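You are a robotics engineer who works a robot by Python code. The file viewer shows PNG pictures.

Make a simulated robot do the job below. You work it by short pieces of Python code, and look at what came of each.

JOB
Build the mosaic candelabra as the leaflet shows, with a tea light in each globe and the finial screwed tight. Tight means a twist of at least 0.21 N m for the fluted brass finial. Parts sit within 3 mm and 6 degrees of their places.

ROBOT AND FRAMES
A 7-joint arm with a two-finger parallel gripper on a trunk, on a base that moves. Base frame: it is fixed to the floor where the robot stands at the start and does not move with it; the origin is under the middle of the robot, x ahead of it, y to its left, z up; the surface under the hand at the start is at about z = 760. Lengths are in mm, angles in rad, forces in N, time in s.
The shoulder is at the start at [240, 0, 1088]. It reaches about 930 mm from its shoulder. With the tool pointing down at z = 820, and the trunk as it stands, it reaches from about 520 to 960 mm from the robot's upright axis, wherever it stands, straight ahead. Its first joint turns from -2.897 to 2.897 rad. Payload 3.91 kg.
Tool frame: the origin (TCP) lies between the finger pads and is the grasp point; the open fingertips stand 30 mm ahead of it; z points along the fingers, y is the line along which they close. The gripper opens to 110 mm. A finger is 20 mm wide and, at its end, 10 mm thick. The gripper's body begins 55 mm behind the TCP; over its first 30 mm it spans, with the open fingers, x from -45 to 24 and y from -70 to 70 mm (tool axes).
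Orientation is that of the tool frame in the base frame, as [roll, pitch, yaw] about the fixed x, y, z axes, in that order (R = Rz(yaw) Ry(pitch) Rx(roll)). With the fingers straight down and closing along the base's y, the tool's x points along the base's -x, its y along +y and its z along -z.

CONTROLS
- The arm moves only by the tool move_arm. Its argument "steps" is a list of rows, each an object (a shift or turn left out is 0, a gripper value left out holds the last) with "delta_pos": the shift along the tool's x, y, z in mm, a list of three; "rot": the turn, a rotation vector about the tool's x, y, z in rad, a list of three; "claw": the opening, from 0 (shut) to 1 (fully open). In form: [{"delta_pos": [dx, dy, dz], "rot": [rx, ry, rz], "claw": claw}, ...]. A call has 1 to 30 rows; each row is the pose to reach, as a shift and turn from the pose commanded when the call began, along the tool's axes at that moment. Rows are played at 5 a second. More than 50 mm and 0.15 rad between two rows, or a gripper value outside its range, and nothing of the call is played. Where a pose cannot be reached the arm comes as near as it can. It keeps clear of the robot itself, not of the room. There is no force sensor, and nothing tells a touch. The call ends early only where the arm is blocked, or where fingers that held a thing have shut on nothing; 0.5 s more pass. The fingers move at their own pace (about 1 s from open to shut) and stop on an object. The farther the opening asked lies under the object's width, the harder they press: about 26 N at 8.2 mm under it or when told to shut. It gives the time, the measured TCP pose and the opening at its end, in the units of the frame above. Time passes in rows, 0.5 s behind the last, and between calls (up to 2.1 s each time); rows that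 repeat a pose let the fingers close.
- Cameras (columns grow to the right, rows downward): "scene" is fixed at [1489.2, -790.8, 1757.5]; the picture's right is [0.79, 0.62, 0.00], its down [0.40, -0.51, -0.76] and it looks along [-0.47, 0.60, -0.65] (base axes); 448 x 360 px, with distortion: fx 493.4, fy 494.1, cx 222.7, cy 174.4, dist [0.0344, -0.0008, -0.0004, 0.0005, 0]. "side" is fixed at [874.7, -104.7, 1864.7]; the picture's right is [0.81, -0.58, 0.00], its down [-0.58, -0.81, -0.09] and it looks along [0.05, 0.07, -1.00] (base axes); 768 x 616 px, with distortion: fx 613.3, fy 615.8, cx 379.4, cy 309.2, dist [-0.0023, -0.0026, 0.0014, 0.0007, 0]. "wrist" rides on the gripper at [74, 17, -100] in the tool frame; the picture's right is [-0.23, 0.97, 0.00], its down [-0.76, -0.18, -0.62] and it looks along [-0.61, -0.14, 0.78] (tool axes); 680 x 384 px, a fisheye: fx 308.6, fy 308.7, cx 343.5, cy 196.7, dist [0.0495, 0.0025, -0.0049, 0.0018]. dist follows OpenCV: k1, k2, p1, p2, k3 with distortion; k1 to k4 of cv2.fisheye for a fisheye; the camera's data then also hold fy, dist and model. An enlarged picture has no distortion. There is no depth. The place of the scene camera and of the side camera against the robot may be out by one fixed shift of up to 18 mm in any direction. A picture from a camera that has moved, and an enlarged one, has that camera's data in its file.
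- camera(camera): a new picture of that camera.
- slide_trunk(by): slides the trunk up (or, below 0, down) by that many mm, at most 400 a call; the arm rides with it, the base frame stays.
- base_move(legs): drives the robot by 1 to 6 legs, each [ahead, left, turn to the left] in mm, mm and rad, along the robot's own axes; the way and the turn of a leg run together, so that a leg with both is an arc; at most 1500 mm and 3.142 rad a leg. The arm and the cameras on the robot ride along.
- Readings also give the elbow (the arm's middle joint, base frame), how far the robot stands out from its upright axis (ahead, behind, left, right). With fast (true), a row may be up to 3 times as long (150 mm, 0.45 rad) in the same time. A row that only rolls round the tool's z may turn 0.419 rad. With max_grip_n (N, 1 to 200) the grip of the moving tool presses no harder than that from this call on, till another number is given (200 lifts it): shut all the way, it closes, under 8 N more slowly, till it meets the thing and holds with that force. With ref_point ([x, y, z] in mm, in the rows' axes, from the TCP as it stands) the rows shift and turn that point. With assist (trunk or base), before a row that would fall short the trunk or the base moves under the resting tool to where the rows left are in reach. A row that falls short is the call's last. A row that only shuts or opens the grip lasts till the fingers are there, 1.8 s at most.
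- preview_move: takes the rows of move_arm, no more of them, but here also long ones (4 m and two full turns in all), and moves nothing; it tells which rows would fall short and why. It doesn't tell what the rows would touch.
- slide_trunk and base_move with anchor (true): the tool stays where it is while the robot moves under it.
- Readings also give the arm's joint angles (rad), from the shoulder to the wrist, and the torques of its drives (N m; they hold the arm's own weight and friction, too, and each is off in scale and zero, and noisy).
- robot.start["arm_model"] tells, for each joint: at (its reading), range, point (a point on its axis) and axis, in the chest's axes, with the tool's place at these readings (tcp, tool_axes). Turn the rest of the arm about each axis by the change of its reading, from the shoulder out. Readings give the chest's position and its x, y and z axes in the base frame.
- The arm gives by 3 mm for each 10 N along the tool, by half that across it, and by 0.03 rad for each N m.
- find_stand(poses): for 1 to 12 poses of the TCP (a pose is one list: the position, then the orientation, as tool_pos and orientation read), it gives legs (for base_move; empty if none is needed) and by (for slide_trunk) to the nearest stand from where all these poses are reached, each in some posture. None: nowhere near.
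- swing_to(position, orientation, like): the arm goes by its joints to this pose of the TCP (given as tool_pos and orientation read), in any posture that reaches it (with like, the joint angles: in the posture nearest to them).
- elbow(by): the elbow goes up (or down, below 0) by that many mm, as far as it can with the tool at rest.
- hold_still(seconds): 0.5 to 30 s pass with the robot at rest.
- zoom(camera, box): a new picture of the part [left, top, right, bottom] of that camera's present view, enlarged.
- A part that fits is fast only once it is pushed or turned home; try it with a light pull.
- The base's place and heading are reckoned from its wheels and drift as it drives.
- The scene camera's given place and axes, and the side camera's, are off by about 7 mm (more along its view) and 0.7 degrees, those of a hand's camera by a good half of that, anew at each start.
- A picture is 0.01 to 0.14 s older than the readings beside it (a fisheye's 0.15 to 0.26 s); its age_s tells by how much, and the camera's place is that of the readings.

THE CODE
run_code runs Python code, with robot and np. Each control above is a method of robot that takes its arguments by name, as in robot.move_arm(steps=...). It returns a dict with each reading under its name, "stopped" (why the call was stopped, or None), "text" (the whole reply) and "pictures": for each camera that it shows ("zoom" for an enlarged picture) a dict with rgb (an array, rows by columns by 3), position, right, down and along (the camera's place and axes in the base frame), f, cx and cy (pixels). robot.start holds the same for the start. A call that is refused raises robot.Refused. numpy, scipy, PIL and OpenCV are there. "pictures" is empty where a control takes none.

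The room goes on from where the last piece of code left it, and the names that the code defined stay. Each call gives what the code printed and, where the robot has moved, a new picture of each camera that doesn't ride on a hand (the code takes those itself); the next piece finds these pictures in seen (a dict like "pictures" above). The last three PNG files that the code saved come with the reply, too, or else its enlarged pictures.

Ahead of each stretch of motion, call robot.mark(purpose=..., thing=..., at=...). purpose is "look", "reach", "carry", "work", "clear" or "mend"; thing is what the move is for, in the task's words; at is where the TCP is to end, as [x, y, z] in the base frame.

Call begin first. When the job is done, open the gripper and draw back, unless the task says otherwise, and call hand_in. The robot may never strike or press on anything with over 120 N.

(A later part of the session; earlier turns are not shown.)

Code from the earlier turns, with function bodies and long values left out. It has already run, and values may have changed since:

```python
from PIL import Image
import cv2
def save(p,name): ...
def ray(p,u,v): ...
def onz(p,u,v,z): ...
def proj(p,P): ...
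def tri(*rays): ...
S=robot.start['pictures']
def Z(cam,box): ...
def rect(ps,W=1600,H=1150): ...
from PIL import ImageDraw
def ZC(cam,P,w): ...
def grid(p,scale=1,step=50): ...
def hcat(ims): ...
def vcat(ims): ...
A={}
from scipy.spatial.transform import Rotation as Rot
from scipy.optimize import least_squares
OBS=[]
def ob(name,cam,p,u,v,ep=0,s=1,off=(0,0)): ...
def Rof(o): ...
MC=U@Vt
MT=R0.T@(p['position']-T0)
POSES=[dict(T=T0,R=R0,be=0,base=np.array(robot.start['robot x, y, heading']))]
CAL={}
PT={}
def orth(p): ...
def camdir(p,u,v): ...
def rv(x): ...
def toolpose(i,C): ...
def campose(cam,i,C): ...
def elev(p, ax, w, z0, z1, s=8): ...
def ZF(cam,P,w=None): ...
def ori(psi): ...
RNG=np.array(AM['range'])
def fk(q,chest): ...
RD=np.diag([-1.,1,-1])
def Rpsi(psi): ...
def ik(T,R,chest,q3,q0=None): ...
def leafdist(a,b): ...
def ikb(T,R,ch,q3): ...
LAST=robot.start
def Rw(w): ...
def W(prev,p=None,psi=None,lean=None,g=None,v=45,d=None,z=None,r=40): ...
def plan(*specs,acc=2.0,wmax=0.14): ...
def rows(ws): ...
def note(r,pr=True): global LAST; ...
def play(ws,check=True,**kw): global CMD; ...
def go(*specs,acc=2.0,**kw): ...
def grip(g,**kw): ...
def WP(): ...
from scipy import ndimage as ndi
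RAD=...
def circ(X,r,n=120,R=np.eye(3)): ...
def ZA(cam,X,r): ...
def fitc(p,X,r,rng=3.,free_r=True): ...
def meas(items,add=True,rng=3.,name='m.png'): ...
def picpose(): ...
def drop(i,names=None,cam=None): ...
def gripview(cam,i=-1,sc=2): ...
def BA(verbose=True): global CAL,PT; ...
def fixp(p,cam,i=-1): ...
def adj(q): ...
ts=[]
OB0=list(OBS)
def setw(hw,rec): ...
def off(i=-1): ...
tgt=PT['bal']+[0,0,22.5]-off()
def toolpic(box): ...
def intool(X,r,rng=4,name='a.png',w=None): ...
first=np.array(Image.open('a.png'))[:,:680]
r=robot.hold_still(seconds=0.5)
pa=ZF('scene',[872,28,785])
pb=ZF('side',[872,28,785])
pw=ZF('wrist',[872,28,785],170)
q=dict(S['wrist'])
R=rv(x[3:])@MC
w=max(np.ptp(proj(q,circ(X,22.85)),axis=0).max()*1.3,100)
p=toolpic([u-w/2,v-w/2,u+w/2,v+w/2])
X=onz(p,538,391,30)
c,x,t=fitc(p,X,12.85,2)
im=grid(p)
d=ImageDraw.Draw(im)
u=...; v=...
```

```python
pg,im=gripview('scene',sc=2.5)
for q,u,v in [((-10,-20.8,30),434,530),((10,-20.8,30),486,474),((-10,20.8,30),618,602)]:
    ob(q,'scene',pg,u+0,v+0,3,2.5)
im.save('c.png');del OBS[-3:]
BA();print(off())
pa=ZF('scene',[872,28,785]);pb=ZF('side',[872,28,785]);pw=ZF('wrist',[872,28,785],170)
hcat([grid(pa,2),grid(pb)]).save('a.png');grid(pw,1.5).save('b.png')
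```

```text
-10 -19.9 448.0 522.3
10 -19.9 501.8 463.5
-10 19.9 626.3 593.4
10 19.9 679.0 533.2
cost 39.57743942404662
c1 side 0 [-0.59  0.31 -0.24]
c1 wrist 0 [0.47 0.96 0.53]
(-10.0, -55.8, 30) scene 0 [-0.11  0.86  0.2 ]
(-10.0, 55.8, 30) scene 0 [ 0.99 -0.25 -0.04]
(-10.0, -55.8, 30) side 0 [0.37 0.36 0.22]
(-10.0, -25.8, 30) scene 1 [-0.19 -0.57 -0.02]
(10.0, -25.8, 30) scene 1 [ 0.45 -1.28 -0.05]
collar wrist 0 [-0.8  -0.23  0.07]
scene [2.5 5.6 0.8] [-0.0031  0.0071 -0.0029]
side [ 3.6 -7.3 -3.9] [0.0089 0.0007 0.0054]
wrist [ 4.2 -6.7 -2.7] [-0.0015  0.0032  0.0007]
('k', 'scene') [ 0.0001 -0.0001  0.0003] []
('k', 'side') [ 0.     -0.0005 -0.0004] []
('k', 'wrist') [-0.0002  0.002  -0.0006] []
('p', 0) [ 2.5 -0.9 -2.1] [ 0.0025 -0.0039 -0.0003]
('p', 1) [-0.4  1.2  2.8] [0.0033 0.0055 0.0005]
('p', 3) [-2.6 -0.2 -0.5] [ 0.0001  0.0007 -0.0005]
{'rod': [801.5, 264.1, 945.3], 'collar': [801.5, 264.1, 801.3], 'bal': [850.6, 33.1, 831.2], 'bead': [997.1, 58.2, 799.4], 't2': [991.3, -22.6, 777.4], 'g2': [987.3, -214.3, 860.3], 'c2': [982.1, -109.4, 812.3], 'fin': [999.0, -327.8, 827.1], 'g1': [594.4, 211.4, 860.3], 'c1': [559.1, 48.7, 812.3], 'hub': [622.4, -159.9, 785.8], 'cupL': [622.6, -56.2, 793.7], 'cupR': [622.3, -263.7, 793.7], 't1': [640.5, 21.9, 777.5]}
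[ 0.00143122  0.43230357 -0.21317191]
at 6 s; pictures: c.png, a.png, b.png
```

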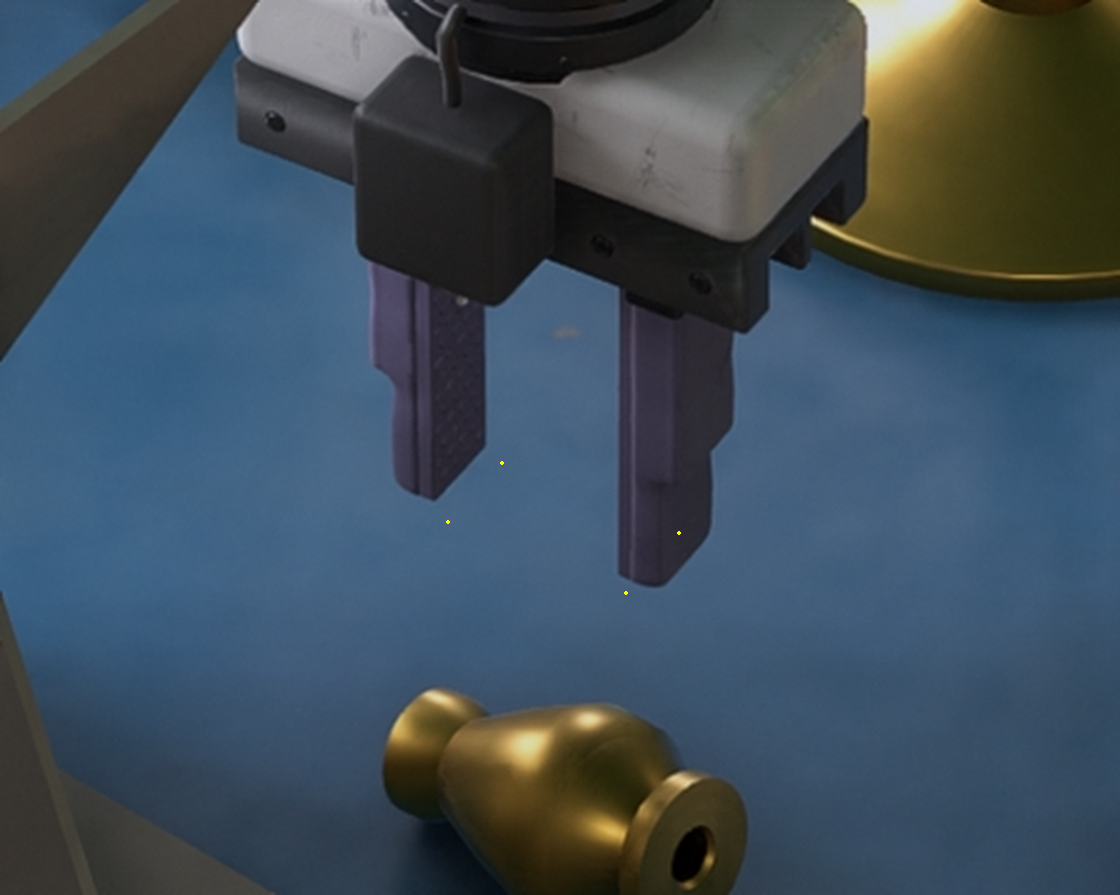

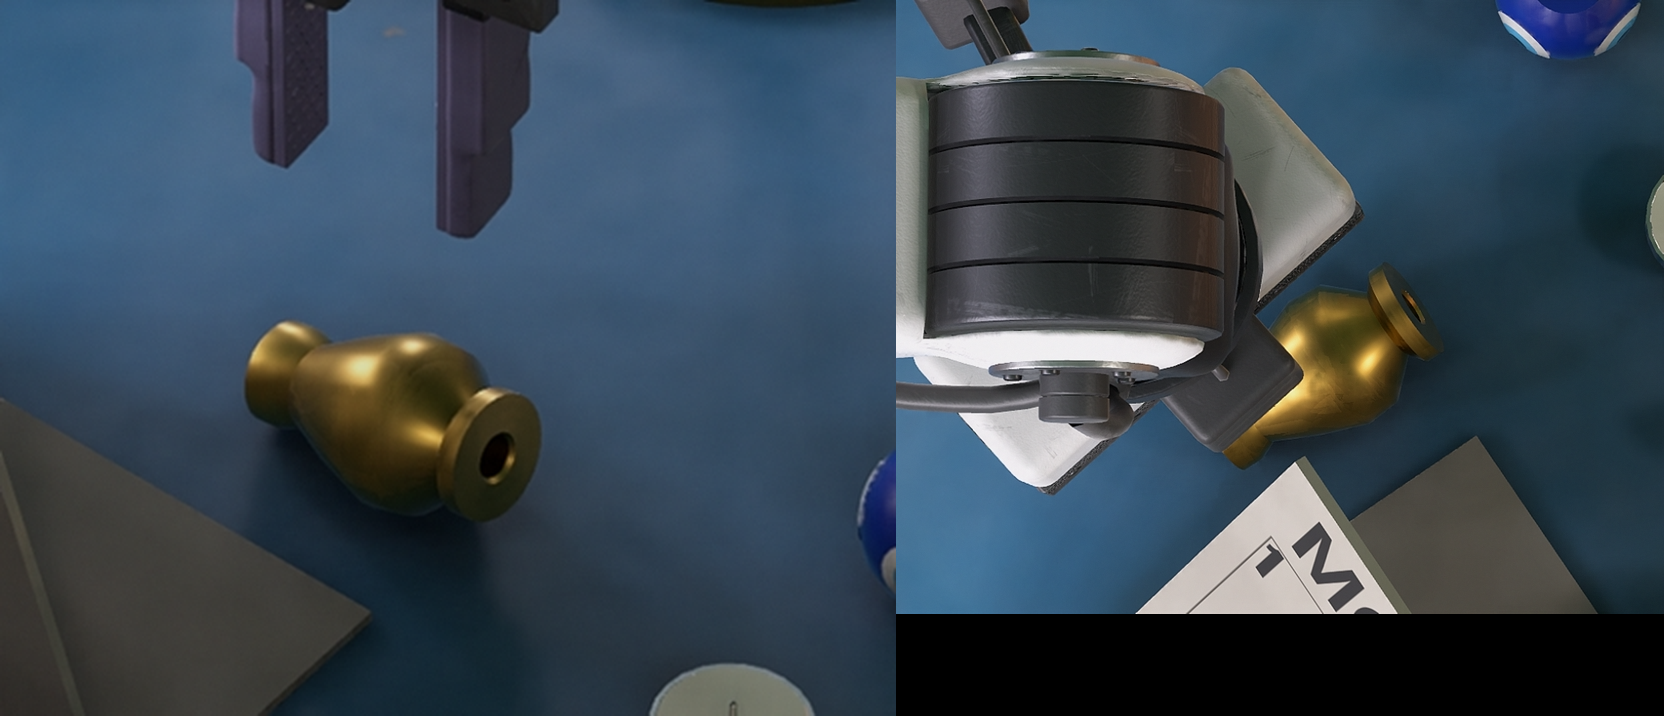

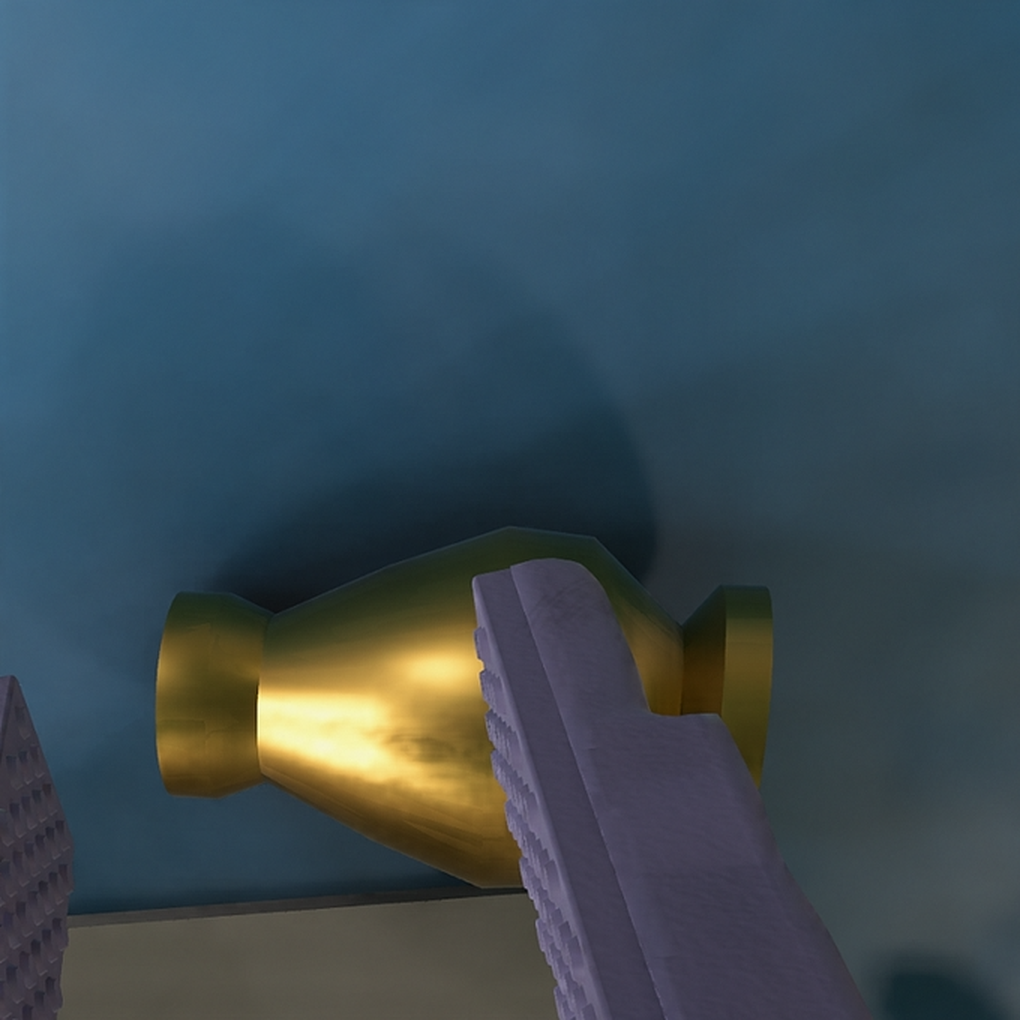

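```python
for q,u,v in [((-10,-20.8,30),434,501),((10,-20.8,30),486,443),((-10,20.8,30),618,574)]:
    ob(q,'scene',pg,u+0,v+0,3,2.5)
BA();print(off())
def refix(p,cam,i=-1):
    q=dict(p);q.update(f=p['f0'],cx=p['cx0'],cy=p['cy0']);return fixp(q,cam,i)
pa,pb,pw=refix(pa,'scene'),refix(pb,'side'),refix(pw,'wrist')
F,e=tri(ray(pa,248,228.3),ray(pb,515,301));print(F,e)
PROF=dict(bal=[(0,15.9),(4,15.9),(9,10.9),(18,19.8),(28,21.7),(58,9.9),(65.3,12.85),(69.3,12.85)])
def frame(a):
    a=a/np.linalg.norm(a);x=np.cross(a,[0.3,0.5,0.81]);x/=np.linalg.norm(x);return np.c_[x,np.cross(a,x),a]
def overlay(p,F,a,prof,sc=1,n=50):
    im=grid(p,sc);d=ImageDraw.Draw(im);R=frame(np.array(a,float))
    for h,r in prof:
        for u,v in (proj(p,circ(F+R[:,2]*h,r,n,R))+.5)*sc-.5:d.ellipse([u-1,v-1,u+1,v+1],fill='red')
    return im
Tp,e=tri(ray(pa,141,186),ray(pw,178/1.5,693/1.5));print(Tp,e,np.linalg.norm(Tp-F))
a=(Tp-F)/np.linalg.norm(Tp-F);print(a)
hcat([overlay(pa,F,a,PROF['bal'],2).crop((200,250,600,600)).resize((800,700)),overlay(pb,F,a,PROF['bal'],2).crop((600,450,1200,1000)),overlay(pw,F,a,PROF['bal'])]).save('a.png')
```

```text
cost 54.85200081993791
c1 side 0 [-0.52  0.35 -0.23]
c1 wrist 0 [0.35 0.93 0.44]
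(-10.0, -55.8, 30) scene 0 [0.17 0.69 0.18]
(-10.0, 55.8, 30) scene 0 [ 0.73 -0.18 -0.03]
bead wrist 1 [ 0.41 -0.4  -0.5 ]
t1 wrist 1 [-0.44 -0.07 -0.33]
t2 wrist 1 [ 0.57  0.17 -0.26]
(-10.0, -25.8, 30) scene 1 [ 0.22 -0.98 -0.03]
(10.0, -25.8, 30) scene 1 [ 0.8  -1.67 -0.06]
(-10.0, 25.8, 30) scene 1 [ 0.52 -0.56 -0.02]
collar wrist 0 [-0.62 -0.2   0.06]
t1 wrist 3 [0.36 0.06 0.36]
(-10, -20.8, 30) scene 3 [-0.6   0.63 -0.02]
(10, -20.8, 30) scene 3 [-0.31  0.66 -0.01]
(-10, 20.8, 30) scene 3 [-0.57  0.71 -0.01]
scene [ 8.3 -1.3  7. ] [-0.0035  0.0065 -0.0026]
side [ 4.7 -8.9  2.5] [0.0082 0.001  0.0057]
wrist [ 3.9 -6.8 -2. ] [-0.0012  0.0027  0.0008]
('k', 'scene') [-0.0006  0.0001  0.0002] []
('k', 'side') [-0.0004 -0.0005  0.    ] []
('k', 'wrist') [-0.0037  0.0017 -0.0013] []
('p', 0) [ 0.8  0.  -2.1] [ 0.0034 -0.0024 -0.0006]
('p', 1) [0.7 0.3 2.2] [0.0072 0.0062 0.0002]
('p', 3) [-2.2  0.3 -0.7] [-0.0023 -0.0007 -0.0003]
{'rod': [801.8, 265.1, 944.4], 'collar': [801.8, 265.1, 799.1], 'bal': [851.4, 32.1, 829.4], 'bead': [999.1, 57.6, 797.1], 't2': [993.3, -23.9, 775.2], 'g2': [989.3, -217.3, 858.6], 'c2': [984.1, -111.4, 810.1], 'fin': [1001.1, -331.8, 825.2], 'g1': [593.0, 211.9, 858.6], 'c1': [557.4, 47.9, 810.1], 'hub': [621.1, -162.5, 783.1], 'cupL': [621.3, -57.9, 791.1], 'cupR': [621.0, -267.2, 791.1], 't1': [639.3, 21.1, 775.2]}
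[ 0.33923918  0.99181127 -0.36719377]
[905.25885603   5.44082632 784.54323911] [np.float64(0.7244955996222072), np.float64(0.7244955996221744)]
[837.01463756   7.77385448 770.61855751] [np.float64(0.4164669247413177), np.float64(0.41646692474120056)] 69.68940474120377
[-0.97926247  0.03347752 -0.1998106 ]
at 6 s; pictures: none, as the robot has not moved
```

```python
POSES.append(dict(POSES[1]));POSES[-1]['T']=POSES[1]['T']+[0,2,5]
OBS[:]=[o[:5]+(4,) if(o[5]==1 and o[1]=='wrist' and isinstance(o[0],str)) else o for o in OBS]
POSES.append(POSES[3]);OBS[:]=[o[:5]+(5,) if o[5]==3 else o for o in OBS]
PSIG=np.array([2,2,2,.003,.003,.003]);KSIG=np.array([.002,.001,.001])
BA(2);print(off(),off(1))
pa,pb,pw=refix(pa,'scene'),refix(pb,'side'),refix(pw,'wrist')
F,e=tri(ray(pa,248,228.3),ray(pb,515,301));print(F,e)
Tp,e=tri(ray(pa,141,186),ray(pw,178/1.5,693/1.5));print(Tp,e,np.linalg.norm(Tp-F))
a=(Tp-F)/np.linalg.norm(Tp-F);print(a)
PROF['bal']=[(0,16),(4,16),(9,11),(18,20),(28,22),(58,10),(66,13),(70,13)]
hcat([overlay(pa,F,a,PROF['bal'],2).crop((200,250,600,600)),overlay(pb,F,a,PROF['bal'],2).crop((600,450,1200,1000)),overlay(pw,F,a,PROF['bal'])]).save('lying.png')
p1=ZF('scene',[853,-32,1020]);p2=ZF('side',[853,-32,1020])
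hcat([grid(p1,2),grid(p2)]).save('corner.png')
```

```text
cost 18.765159833726507
c1 side 0 [-0.62  0.21 -0.24]
c1 wrist 0 [0.28 0.7  0.34]
(-10.0, 55.8, 30) scene 0 [ 0.52 -0.07 -0.  ]
scene [12.8 -6.9  9.8] [-0.0026  0.0075 -0.0025]
side [ 4.2 -9.3  8.6] [ 0.0069 -0.0008  0.0056]
wrist [ 4.4 -6.8 -2. ] [-0.0004 -0.0001  0.0008]
('k', 'scene') [-0.0005 -0.0001  0.0001] []
('k', 'side') [-0.     -0.0002 -0.0001] []
('k', 'wrist') [0.0005 0.     0.0001] []
('p', 0) [ 0.1  0.6 -0.9] [ 0.0007 -0.0004 -0.0024]
('p', 1) [0.2 0.2 0. ] [-0.0001 -0.0003  0.0005]
('p', 4) [0.3 0.1 0.3] [0.0016 0.0006 0.002 ]
('p', 5) [-1.  -0.4  0.1] [-0.0003 -0.0002 -0.0002]
{'rod': [802.4, 265.2, 945.0], 'collar': [802.4, 265.2, 798.9], 'bal': [852.0, 31.4, 828.8], 'bead': [1001.0, 56.8, 796.9], 't2': [995.2, -25.3, 775.0], 'g2': [991.0, -219.6, 858.8], 'c2': [985.7, -113.2, 810.0], 'fin': [1002.9, -334.7, 825.2], 'g1': [592.8, 211.8, 858.8], 'c1': [557.0, 47.2, 810.0], 'hub': [621.1, -164.5, 783.3], 'cupL': [621.2, -59.3, 791.1], 'cupR': [621.0, -269.6, 791.1], 't1': [639.5, 20.0, 775.0]}
[1.60639182 0.25501142 0.34982838] [ 3.46044245 -0.37154925 -1.56396092]
[906.50529117   4.30803218 784.30634237] [np.float64(0.7900781245898284), np.float64(0.7900781245897048)]
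[838.17915328   6.5278455  770.52603417] [np.float64(0.26490029244661), np.float64(0.2649002924466261)] 69.7372610895762
[-0.97976515  0.03183109 -0.19760323]
at 6 s; pictures: lying.png, corner.png
```

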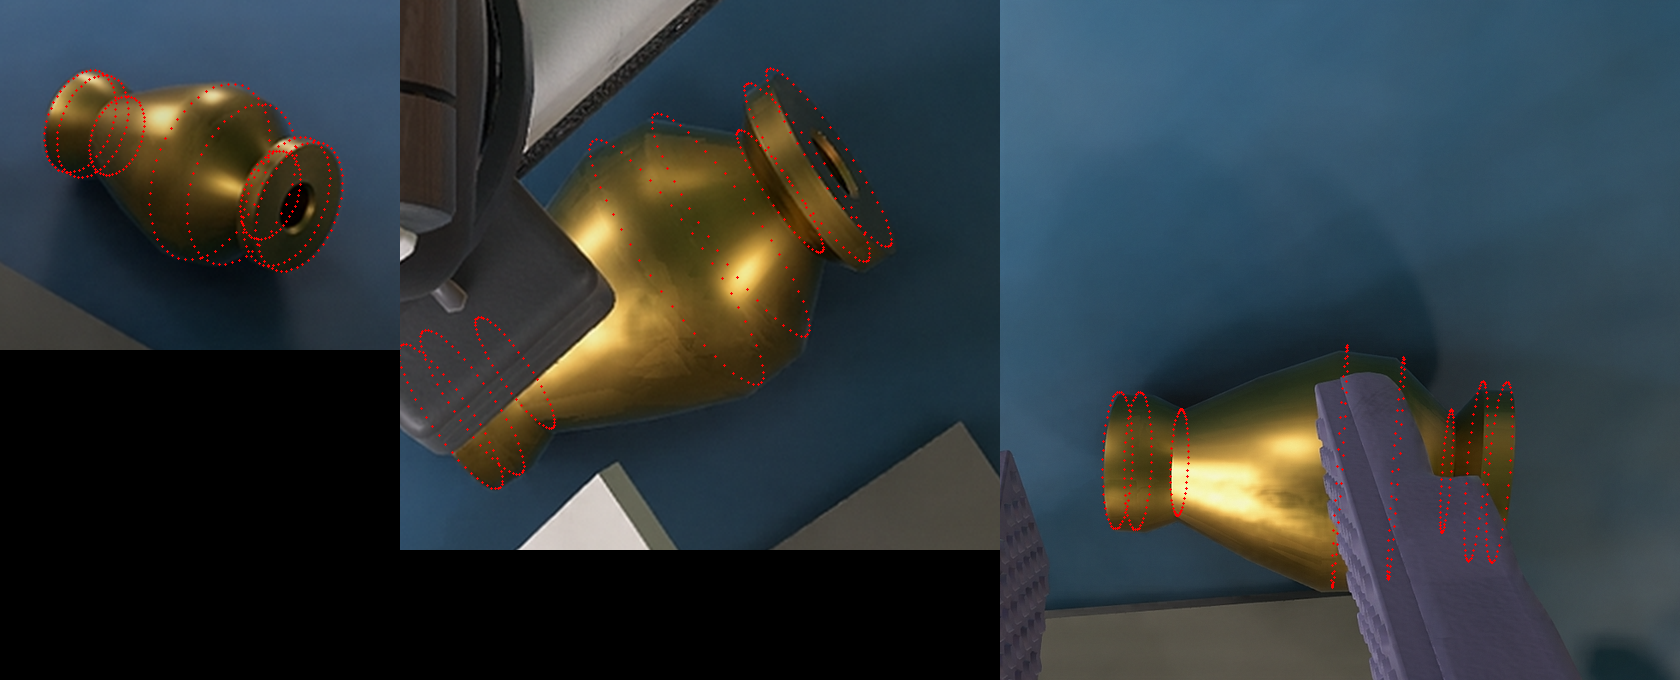

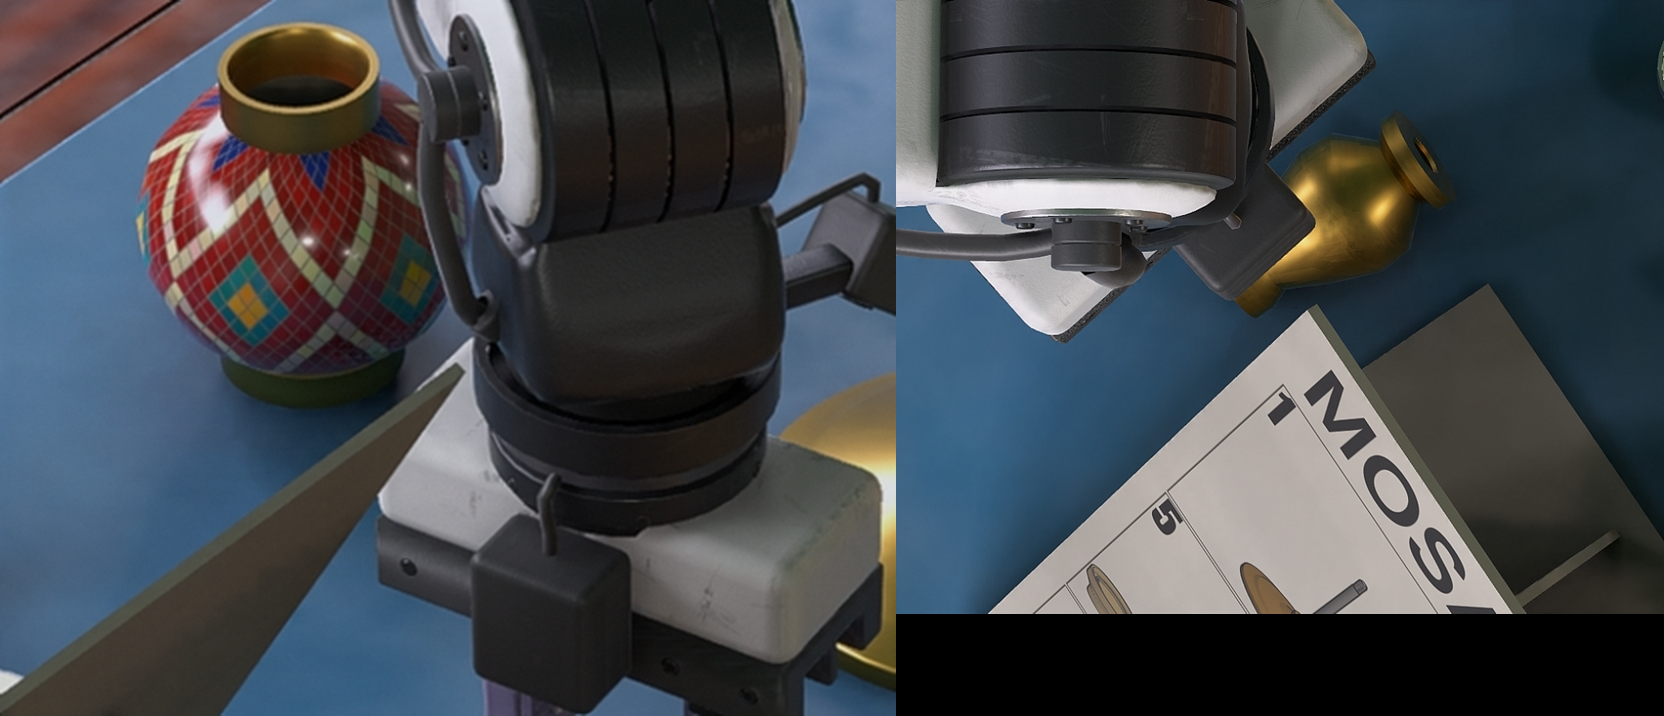

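```python
ZT=758.9
LC,e=tri(ray(p1,229,181.5),ray(p2,412,308));print(LC,e)
sd=fixp(S['side'],'side');LB=onz(sd,278,387,ZT+2);LB2=onz(sd,411,589,ZT+2);LC2=onz(sd,513,594,LC[2]);print(LB,LB2,LC2,onz(p2,591,284,ZT+3))
from scipy.spatial import cKDTree
u,v=np.meshgrid(np.linspace(0,1,150),np.linspace(0,1,110))
LEAF=(((1-u)*(1-v))[...,None]*LC+(u*(1-v))[...,None]*LC2+((1-u)*v)[...,None]*LB+(u*v)[...,None]*LB2).reshape(-1,3)
LEAF=np.vstack([LEAF,LEAF+[3.5,0,-2]]);LT=cKDTree(LEAF)
def boxp(x,y,z,s=5):
    g=np.array(np.meshgrid(*[np.linspace(a,b,max(2,int(abs(b-a)/s)+1)) for a,b in(x,y,z)])).reshape(3,-1).T
    m=np.zeros(len(g),bool)
    for k,(a,b) in enumerate((x,y,z)):m|=np.isclose(g[:,k],a)|np.isclose(g[:,k],b)
    return g[m]
HB=np.vstack([boxp((-24,24),(-62,62),(-103,-55),8),boxp((-45,-24),(-18,18),(-103,-60),8),boxp((35,105),(-5,33),(-135,-88),10)]+[circ([0,0,z],41,24) for z in np.arange(-245,-100,12)])
def hand(g):
    h=g/2
    return np.vstack([HB]+[boxp((-10,10),(s*h,s*(h+10)),(4,30)) for s in(1,-1)]+[boxp((-10,10),(s*h,s*(h+15)),(-55,4),8) for s in(1,-1)])
OBJ={n:(PT[n][:2].copy(),r,PT[n][2]) for n,r in dict(bead=22,t1=19,t2=19,g1=48,g2=48,c1=25,c2=25,fin=16,rod=5,cupL=32,cupR=32,hub=16).items()}
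OBJ['base']=(PT['rod'][:2].copy(),72,780)
def objd(P,skip=()):
    out={}
    for n,(c,r,top) in OBJ.items():
        if n in skip:continue
        dr=np.linalg.norm(P[:,:2]-c,axis=1)-r;dz=P[:,2]-top
        out[n]=np.hypot(np.maximum(dr,0),np.maximum(dz,0)).min()
    return out
def clear(ws,skip=(),pr=True):
    res=[]
    for w in np.atleast_2d(ws):
        P=hand(w[6])@Rw(w).T+w[:3];o=objd(P,skip);n=min(o,key=o.get)
        res.append((round(LT.query(P)[0].min()),round(P[:,2].min()-ZT,1),n,round(o[n])))
    if pr:print('leaf',[r[0] for r in res],'table',min(r[1] for r in res),'obj',min((r[3],r[2]) for r in res))
    return res
def decomp(R,near=0):
    up=-R[:,2];ax=np.cross([0,0,1],up);s=np.linalg.norm(ax);l=ax/max(s,1e-9)*np.arctan2(s,up[2])
    M=rv(l).T@R@RD.T;psi=np.arctan2(M[1,0],M[0,0]);psi+=2*np.pi*round((near-psi)/2/np.pi);return psi,l[:2]
F=np.array([906.4,3.4,784.5]);a=np.array([838.2,6.3,770.6])-F;a/=np.linalg.norm(a);G=F+28*a;print('G',G)
def graspR(theta,phi):
    u0=np.array([0,0,1.])-a*a[2];u0/=np.linalg.norm(u0);s=np.cross(a,u0);s*=np.sign(s[1])
    u=u0*np.cos(phi)+s*np.sin(phi);z=-(a*np.cos(theta)+u*np.sin(theta));x=u*np.cos(theta)-a*np.sin(theta)
    return np.c_[x,np.cross(z,x),z]
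for th in(50,57,65,72):
    for ph in(10,14,18):
        R=graspR(np.radians(th),np.radians(ph));psi,l=decomp(R,-3)
        ws=[np.r_[G-R@[-1,0,24+b],psi,l,56] for b in(0,20,40,60)]
        print(th,ph,round(psi,2),l.round(2),end=' ');clear(ws)
```

```text
[ 857.89166169  -36.25279235 1023.51356994] [np.float64(0.0033017188642720857), np.float64(0.0033017188642644755)]
[707.26762223 -34.37998092 760.9       ] [ 700.88855014 -455.74850994  760.9       ] [ 850.23603641 -458.29737228 1023.51356994] [899.98356439 -37.62988345 761.9       ]
G [878.98782317   4.56562042 778.91306073]
50 10 -3.14 [-0.19 -0.89] leaf [1, 1, 1, 4] table 2.9 obj (87, 'bead')
50 14 -3.12 [-0.25 -0.89] leaf [5, 4, 5, 12] table 0.5 obj (86, 'bead')
50 18 -3.1 [-0.31 -0.89] leaf [10, 10, 10, 19] table -1.8 obj (86, 'bead')
57 10 -3.15 [-0.2  -0.77] leaf [1, 1, 1, 4] table 3.1 obj (86, 'bead')
57 14 -3.13 [-0.26 -0.77] leaf [7, 6, 7, 12] table 0.7 obj (86, 'bead')
57 18 -3.12 [-0.32 -0.77] leaf [13, 13, 13, 21] table -1.6 obj (85, 'bead')
65 10 -3.16 [-0.2  -0.63] leaf [3, 2, 3, 4] table 3.5 obj (86, 'bead')
65 14 -3.15 [-0.26 -0.63] leaf [9, 10, 9, 13] table 1.1 obj (85, 'bead')
65 18 -3.14 [-0.33 -0.62] leaf [17, 17, 17, 22] table -1.2 obj (85, 'bead')
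72 10 -3.17 [-0.2  -0.51] leaf [8, 5, 4, 5] table 4.0 obj (86, 'bead')
72 14 -3.17 [-0.26 -0.5 ] leaf [13, 12, 13, 14] table 1.6 obj (85, 'bead')
72 18 -3.17 [-0.33 -0.5 ] leaf [20, 20, 20, 24] table -0.7 obj (85, 'bead')
at 6 s; pictures: none, as the robot has not moved
```

```python
RG=graspR(np.radians(66),np.radians(16));psiG,lG=decomp(RG,-3);gp=np.array([-3,0,25.]);print(psiG,lG,RG.round(2))
OFF=np.array([1.6,.2,0])
Tg=G-RG@gp
ws=plan(dict(p=[838,80,858],psi=-2.35,lean=lG*.55,g=56,r=30),dict(p=Tg-RG[:,2]*36-OFF,psi=psiG,lean=lG,g=60))
clear(ws);print(len(ws))
clear([np.r_[Tg,psiG,lG,54]])
aT=RG.T@a;print('axis in tool',aT)
def placeR(aT,az):
    R=Rot.align_vectors([[0,0,1]],[aT])[0].as_matrix();z=R[:,2];return rv([0,0,az-np.arctan2(z[1],z[0])])@R
def armcheck(ws,chest=None,q=None):
    ch=np.array(LAST['chest position']) if chest is None else chest;q=np.array(LAST['joint angles']) if q is None else q;out=[]
    for w in ws:
        def f(x):
            t,r,_,_=fk(x,ch);return np.r_[t-w[:3],200*Rot.from_matrix(r@Rw(w).T).as_rotvec(),3*(x-q)]
        q=least_squares(f,np.clip(q,RNG[:,0]+1e-3,RNG[:,1]-1e-3),bounds=(RNG[:,0],RNG[:,1])).x;pts=fk(q,ch)[2]
        L=np.linspace(pts[3],pts[5],40);o=objd(L);n=min(o,key=o.get);out.append((round(LT.query(L)[0].min()),n,round(o[n])))
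    print('forearm axis to leaf',[o[0] for o in out],'obj',min((o[2],o[1]) for o in out),'q',q.round(2),'elbow',pts[3].round());return q
armcheck(ws)
for az in(-0.8,-0.5):
    RP=placeR(aT,az);psiP,lP=decomp(RP,-1);print(psiP,lP)
    Thi=PT['rod']+[0,0,28+15]-RP@gp
    w2=plan(dict(p=[838,80,858],psi=-2.35,lean=lG*.55,g=56,r=30),dict(p=Tg-RG[:,2]*36-OFF,psi=psiG,lean=lG,g=60),dict(p=Tg,r=0),dict(p=Tg+[-15,45,70]),dict(p=Thi+[0,-60,30],psi=psiP,lean=lP),dict(p=Thi),dict(p=Thi-[0,0,161]))
    print(len(w2),robot.preview_move(steps=rows(w2[1::2]))['text']);clear(w2);armcheck(w2)
```

```text
-3.15198572136419 [-0.29823307 -0.60797723] [[ 0.82 -0.1   0.56]
 [ 0.08 -0.96 -0.28]
 [ 0.57  0.27 -0.78]]
leaf [25, 32, 41, 47, 53, 58, 62, 59, 56, 50, 43, 35, 27, 19, 15, 13] table 29.4 obj (102, 'bead')
16
leaf [14] table 2.2 obj (84, 'bead')
axis in tool [-0.91354546 -0.         -0.40673664]
forearm axis to leaf [80, 89, 102, 115, 127, 138, 148, 156, 161, 164, 164, 160, 156, 152, 148, 147] obj (144, 'g1') q [-1.07  1.41  1.7   1.79 -1.15 -0.84  2.31] elbow [ 442.  294. 1026.]
-0.7999999999999999 [-0.8263349  -0.80254852]
39 every row is in reach
leaf [25, 32, 42, 48, 54, 59, 61, 58, 54, 47, 39, 30, 22, 15, 18, 33, 51, 66, 80, 94, 106, 116, 126, 138, 150, 163, 167, 172, 178, 185, 193, 204, 220, 253, 270, 268, 267, 268, 268] table 9.9 obj (25, 'rod')
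forearm axis to leaf [80, 90, 103, 117, 130, 141, 151, 158, 163, 164, 162, 157, 151, 142, 128, 162, 194, 215, 232, 248, 264, 280, 295, 311, 326, 341, 356, 370, 385, 399, 414, 429, 448, 479, 490, 482, 475, 469, 467] obj (130, 'g1') q [-1.46  1.06  1.37  1.32 -2.09 -1.09  1.27] elbow [309. 312. 918.]
-0.5 [-0.55225858 -1.01090254]
41 every row is in reach
leaf [25, 32, 42, 48, 54, 59, 61, 58, 54, 47, 39, 30, 22, 15, 17, 32, 48, 61, 72, 84, 97, 110, 121, 131, 142, 154, 158, 161, 164, 169, 174, 180, 188, 198, 214, 246, 263, 262, 262, 263, 264] table 9.3 obj (24, 'rod')
forearm axis to leaf [80, 90, 103, 117, 130, 141, 151, 158, 163, 164, 162, 157, 151, 142, 127, 161, 190, 208, 223, 236, 249, 262, 274, 287, 299, 312, 324, 336, 348, 360, 372, 383, 395, 408, 424, 451, 459, 449, 440, 433, 431] obj (109, 'g1') q [-1.59  0.88  1.32  1.6  -1.66 -0.9   0.87] elbow [269. 284. 865.]
at 6 s; pictures: scene, side
```

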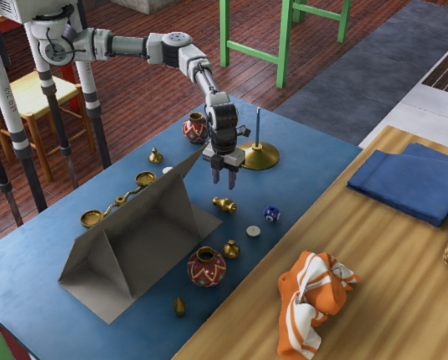

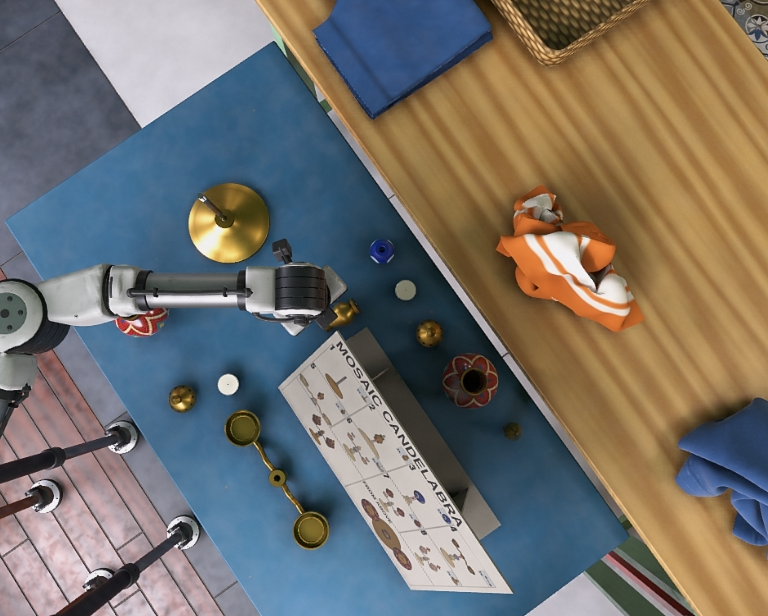

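```python
def settle():
    r=robot.hold_still(seconds=0.5);POSES.pop();note(r)
robot.mark(purpose='mend',thing='brass baluster',at=Tg.round(1).tolist())
ws=plan(dict(p=[838,80,858],psi=-2.35,lean=lG*.55,g=56,r=30),dict(p=Tg-RG[:,2]*36-OFF+[0,3,0],psi=psiG,lean=lG,g=60),acc=3)
play(ws);settle()
pa=ZF('scene',G+[0,0,15]);pb=ZF('side',G);pw=ZF('wrist',G,200)
vcat([hcat([overlay(pa,F,a,PROF['bal'],2),overlay(pb,F,a,PROF['bal'])]),hcat([overlay(pw,F,a,PROF['bal']),grid(WP())])]).save('v1.png')
meas([('wrist',n) for n in('bead','t2')],rng=4,name='m1.png')
```

```text
# 6 t 9.2 stop None pos [847.1, 24.1, 828.5] err [ 1.6 -0.3  0.4] [ 0.0003 -0.0031  0.0022] grip 59.0 
  q [-1.072, 1.405, 1.695, 1.782, -1.148, -0.836, 2.323] tq [0.57, 16.59, -9.31, 1.81, 0.3, 0.87, 0.08] elbow [439.1, 292.7, 1023.5] chest [139.9, -0.1, 1087.2]
# 6 t 9.7 stop None pos [847.0, 24.3, 828.7] err [ 1.5 -0.1  0.6] [-0.0013 -0.0032  0.002 ] grip 59.0 
  q [-1.072, 1.405, 1.695, 1.782, -1.15, -0.838, 2.323] tq [1.14, 16.96, -9.28, 1.59, 0.19, 0.77, 0.07] elbow [441.2, 295.3, 1027.6] chest [139.9, -0.1, 1087.2]
code14:24: RuntimeWarning: invalid value encountered in divide
  w=np.minimum(G.max(0)/np.median(G.max(0)),1)*((j>0)&(j<len(o)-1))
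Traceback (most recent call last):
  File "code26", line 9, in <module>
    meas([('wrist',n) for n in('bead','t2')],rng=4,name='m1.png')
    ~~~~^^^^^^^^^^^^^^^^^^^^^^^^^^^^^^^^^^^^^^^^^^^^^^^^^^^^^^^^^
  File "code14", line 35, in meas
    p=ZA(cam,X,r);c,x,t=fitc(p,X,r,rng);ImageDraw.Draw(t).text((2,2),f'{cam} {n} {x.round(2)}',fill='yellow');ts.append(t);out.append(ray(p,*c))
                        ~~~~^^^^^^^^^^^
  File "code14", line 25, in fitc
    x=least_squares(lambda y:np.r_[w*((cq(y)-e)*n).sum(1),(y[2]-r)*(1 if free_r else 300)],x,loss='soft_l1',f_scale=.5).x
      ~~~~~~~~~~~~~^^^^^^^^^^^^^^^^^^^^^^^^^^^^^^^^^^^^^^^^^^^^^^^^^^^^^^^^^^^^^^^^^^^^^^^^^^^^^^^^^^^^^^^^^^^^^^^^^^^^
ValueError: Residuals are not finite in the initial point.
at 10 s; pictures: scene, side, v1.png
```

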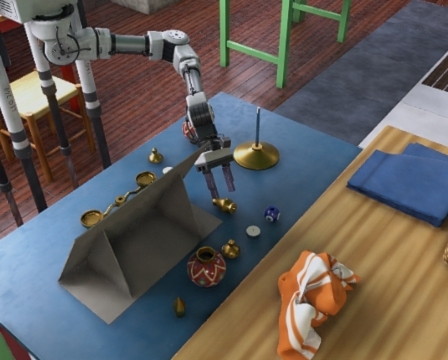

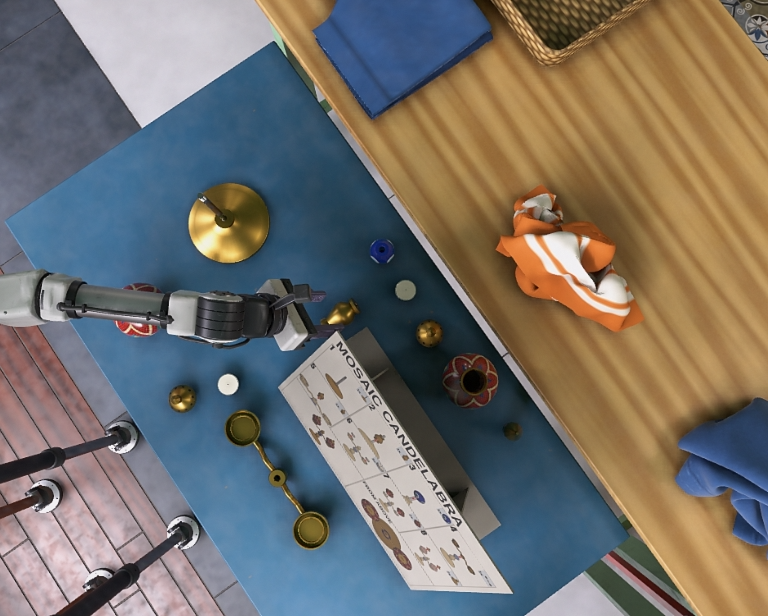

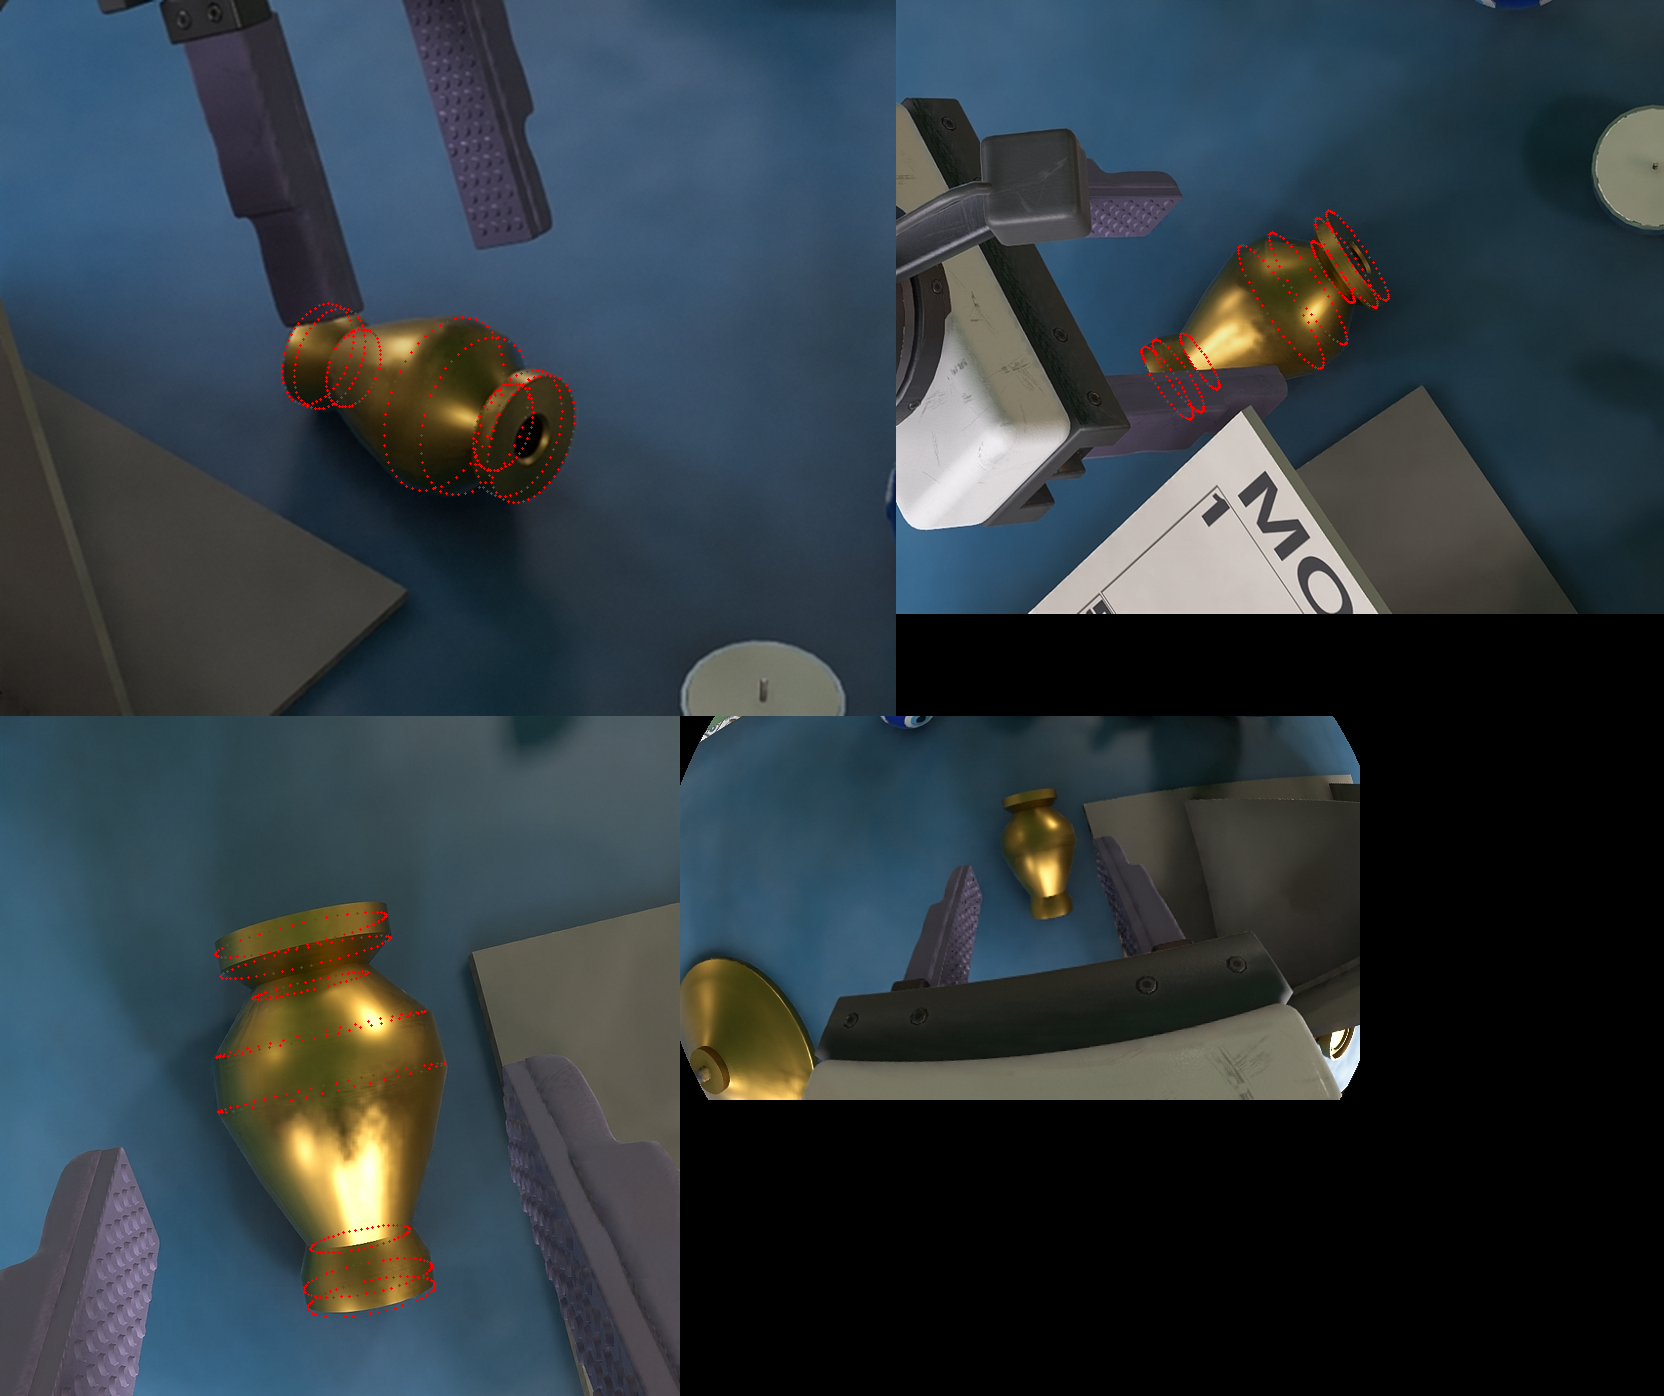

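```python
drop(6)
OFF=np.array([1.0,0,0.3])
go(dict(p=Tg-RG[:,2]*22-OFF,v=16,r=8,g=57),dict(p=Tg-OFF,v=12,g=54));settle()
pa=ZF('scene',G+[0,0,15]);pw=ZF('wrist',G,200)
hcat([overlay(pa,F,a,PROF['bal'],2),overlay(pw,F,a,PROF['bal'])]).save('v2.png')
```

```text
5 rows
# 7 t 11.0 stop None pos [866.7, 12.5, 799.3] err [ 0.3  0.8 -0.5] [-0.0013 -0.0032  0.    ] grip 55.9 
  q [-1.0, 1.361, 1.714, 1.688, -1.119, -0.805, 2.334] tq [1.34, 16.81, -9.0, 1.7, 0.3, 0.89, 0.14] elbow [461.2, 278.4, 1005.1] chest [139.9, -0.1, 1087.2]
# 7 t 11.5 stop None pos [866.7, 12.7, 799.4] err [ 0.3  1.  -0.4] [-0.0013 -0.0032  0.002 ] grip 55.9 
  q [-1.002, 1.361, 1.714, 1.688, -1.119, -0.805, 2.334] tq [0.87, 17.46, -9.22, 2.18, 0.22, 0.79, 0.1] elbow [461.2, 278.4, 1005.1] chest [139.9, -0.1, 1087.2]
at 11 s; pictures: scene, side, v2.png
```

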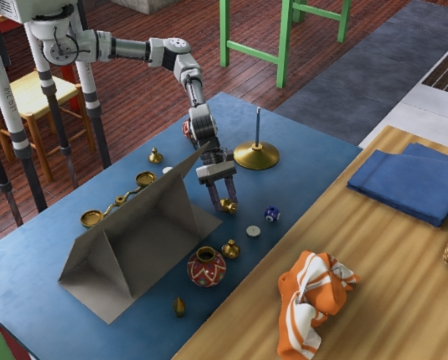

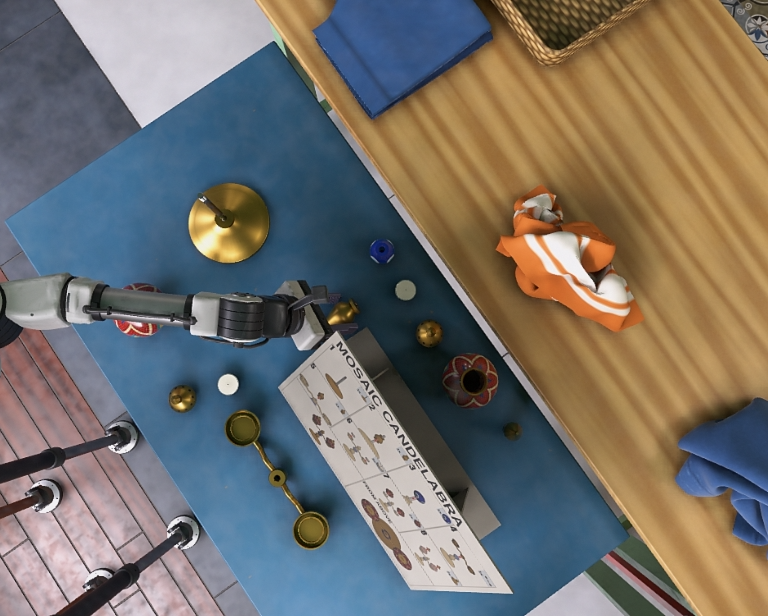

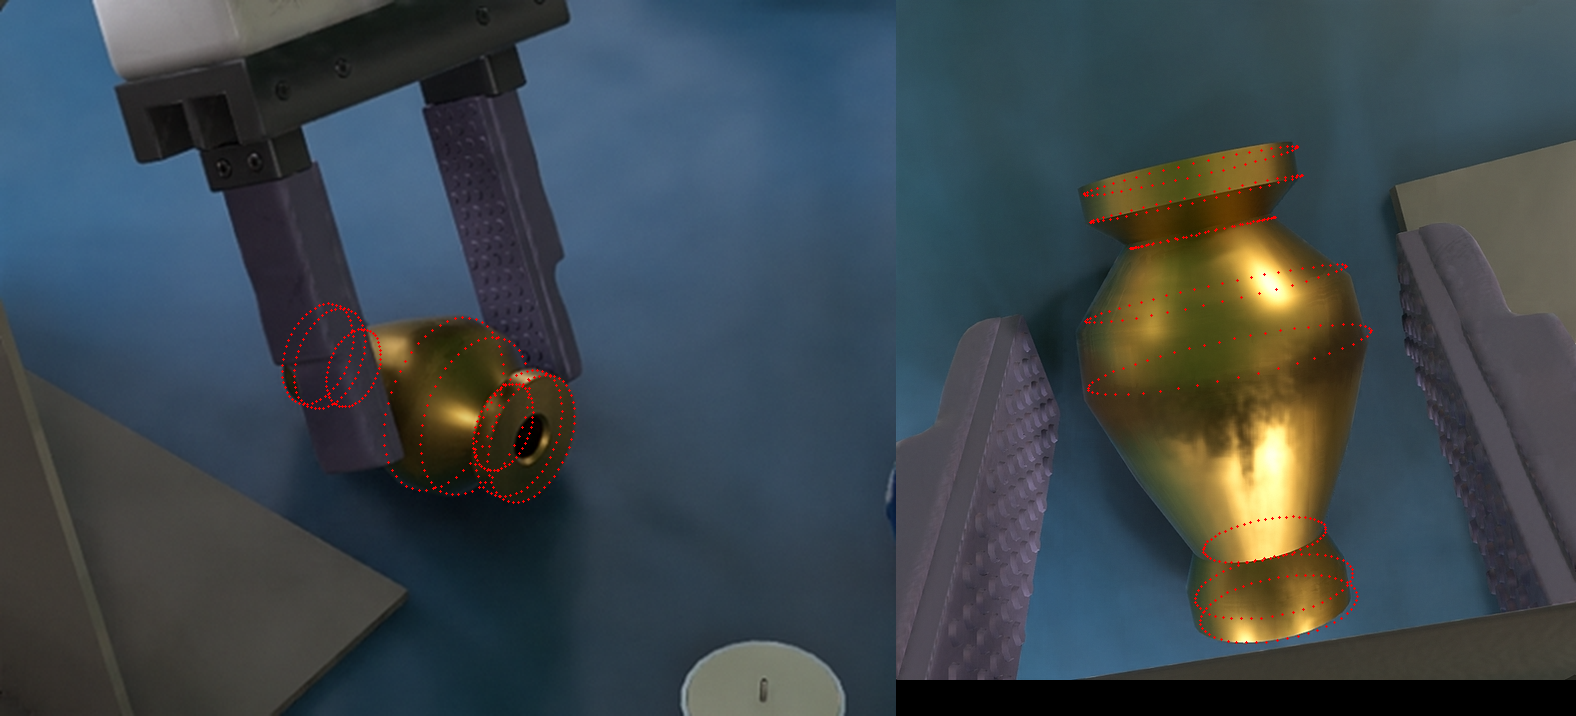

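```python
grip(0);settle()
T,R=toolpose(len(POSES)-1,CAL);FT=R.T@(F-T);aT=R.T@a;print(FT,aT)
def silfit(ps,F,a,prof,w=8,hs=None,show=None):
    # fit a body of revolution by its silhouette; ps: pictures in the frame of F
    prof=np.array(prof,float);F=np.array(F,float);R0_=frame(np.array(a,float))
    segs=[(h0+(h1-h0)*t,r0+(r1-r0)*t,(r1-r0)/(h1-h0)) for (h0,r0),(h1,r1) in zip(prof[:-1],prof[1:]) if h1>h0 for t in np.linspace(.15,.85,max(3,int((h1-h0)/1.5)))]
    if hs:segs=[s for s in segs if any(l<=s[0]<=u for l,u in hs)]
    segs=np.array(segs)
    def pose(x):return F+x[:3],(rv(R0_@[x[3],x[4],0])@R0_)[:,2]
    def sil(p,x):
        f,ax=pose(x);c=p['position']-f;ch=c@ax;e=c-ch*ax;D=np.linalg.norm(e);e/=D;s=np.cross(ax,e)
        h,r,m=segs.T;co=np.clip((r+m*(ch-h))/D,-1,1);si=np.sqrt(1-co**2);Q=[];N=[]
        for sg in(1,-1):
            rad=co[:,None]*e+sg*si[:,None]*s;P=f+h[:,None]*ax+r[:,None]*rad;q=proj(p,P);n=proj(p,P+.1*(rad-m[:,None]*ax))-q
            Q.append(q);N.append(n/np.linalg.norm(n,axis=1)[:,None])
        return np.vstack(Q),np.vstack(N),np.r_[si,si]>.2
    x=np.zeros(5);ims=[ndi.gaussian_filter(np.sqrt(p['rgb'].astype(np.float32)),(1,1,0)) for p in ps]
    for wd in(w,w/2,2.5):
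        E=[]
        for p,im in zip(ps,ims):
            q,n,ok=sil(p,x);o=np.arange(-wd-1,wd+1.01,.25);Q=(q[None]+o[:,None,None]*n[None]).astype(np.float32)
            I=cv2.remap(im,Q[...,0],Q[...,1],cv2.INTER_LINEAR);Gd=np.linalg.norm(I[8:]-I[:-8],axis=2);j=Gd.argmax(0)
            E.append((q+o[4:-4][j][:,None]*n,n,ok*(j>0)*(j<len(Gd)-1)*np.minimum(1,Gd.max(0)/(np.median(Gd.max(0))+1e-6))))
        s=least_squares(lambda y:np.concatenate([w_*((sil(p,y)[0]-e)*n).sum(1) for p,(e,n,w_) in zip(ps,E)]+[y*[.2,.2,.2,3,3]]),x,loss='cauchy',f_scale=.7);x=s.x
    f,ax=pose(x)
    if show:
        out=[]
        for p,(e,n,w_) in zip(ps,E):
            sc=2 if p['rgb'].shape[1]<500 else 1;im=grid(p,sc);d=ImageDraw.Draw(im)
            for u,v in (sil(p,x)[0]+.5)*sc-.5:d.ellipse([u-1,v-1,u+1,v+1],fill='red')
            out.append(im)
        hcat(out).save(show)
    return f,ax
pt=toolpic([240,40,460,260])
FT,aT=silfit([pt],FT,aT,PROF['bal'],12,hs=[(0,20),(40,70)],show='v3.png');print(FT,aT,FT+28*aT)
```

```text
# 8 t 12.9 stop None pos [867.6, 12.8, 798.5] err [ 1.2  1.1 -1.3] [-0.0013 -0.0032  0.002 ] grip 43.2 
  q [-1.0, 1.361, 1.714, 1.684, -1.121, -0.803, 2.337] tq [1.03, 17.4, -9.19, 2.04, 0.22, 0.78, 0.11] elbow [461.2, 278.4, 1005.1] chest [139.9, -0.1, 1087.2]
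# 8 t 13.4 stop None pos [867.6, 12.8, 798.5] err [ 1.2  1.1 -1.3] [-0.0013 -0.0032  0.002 ] grip 43.2 
  q [-1.0, 1.361, 1.714, 1.684, -1.121, -0.803, 2.337] tq [1.0, 17.23, -9.06, 2.0, 0.23, 0.8, 0.1] elbow [461.2, 278.4, 1005.1] chest [139.9, -0.1, 1087.2]
[23.08456295  1.53441269 35.41960659] [-0.91200785 -0.00123624 -0.41017088]
[24.79612025  1.09003553 31.03689371] [-0.92704149 -0.02739263 -0.37395684] [-1.16104151  0.32304197 20.56610223]
at 13 s; pictures: scene, side, v3.png
```

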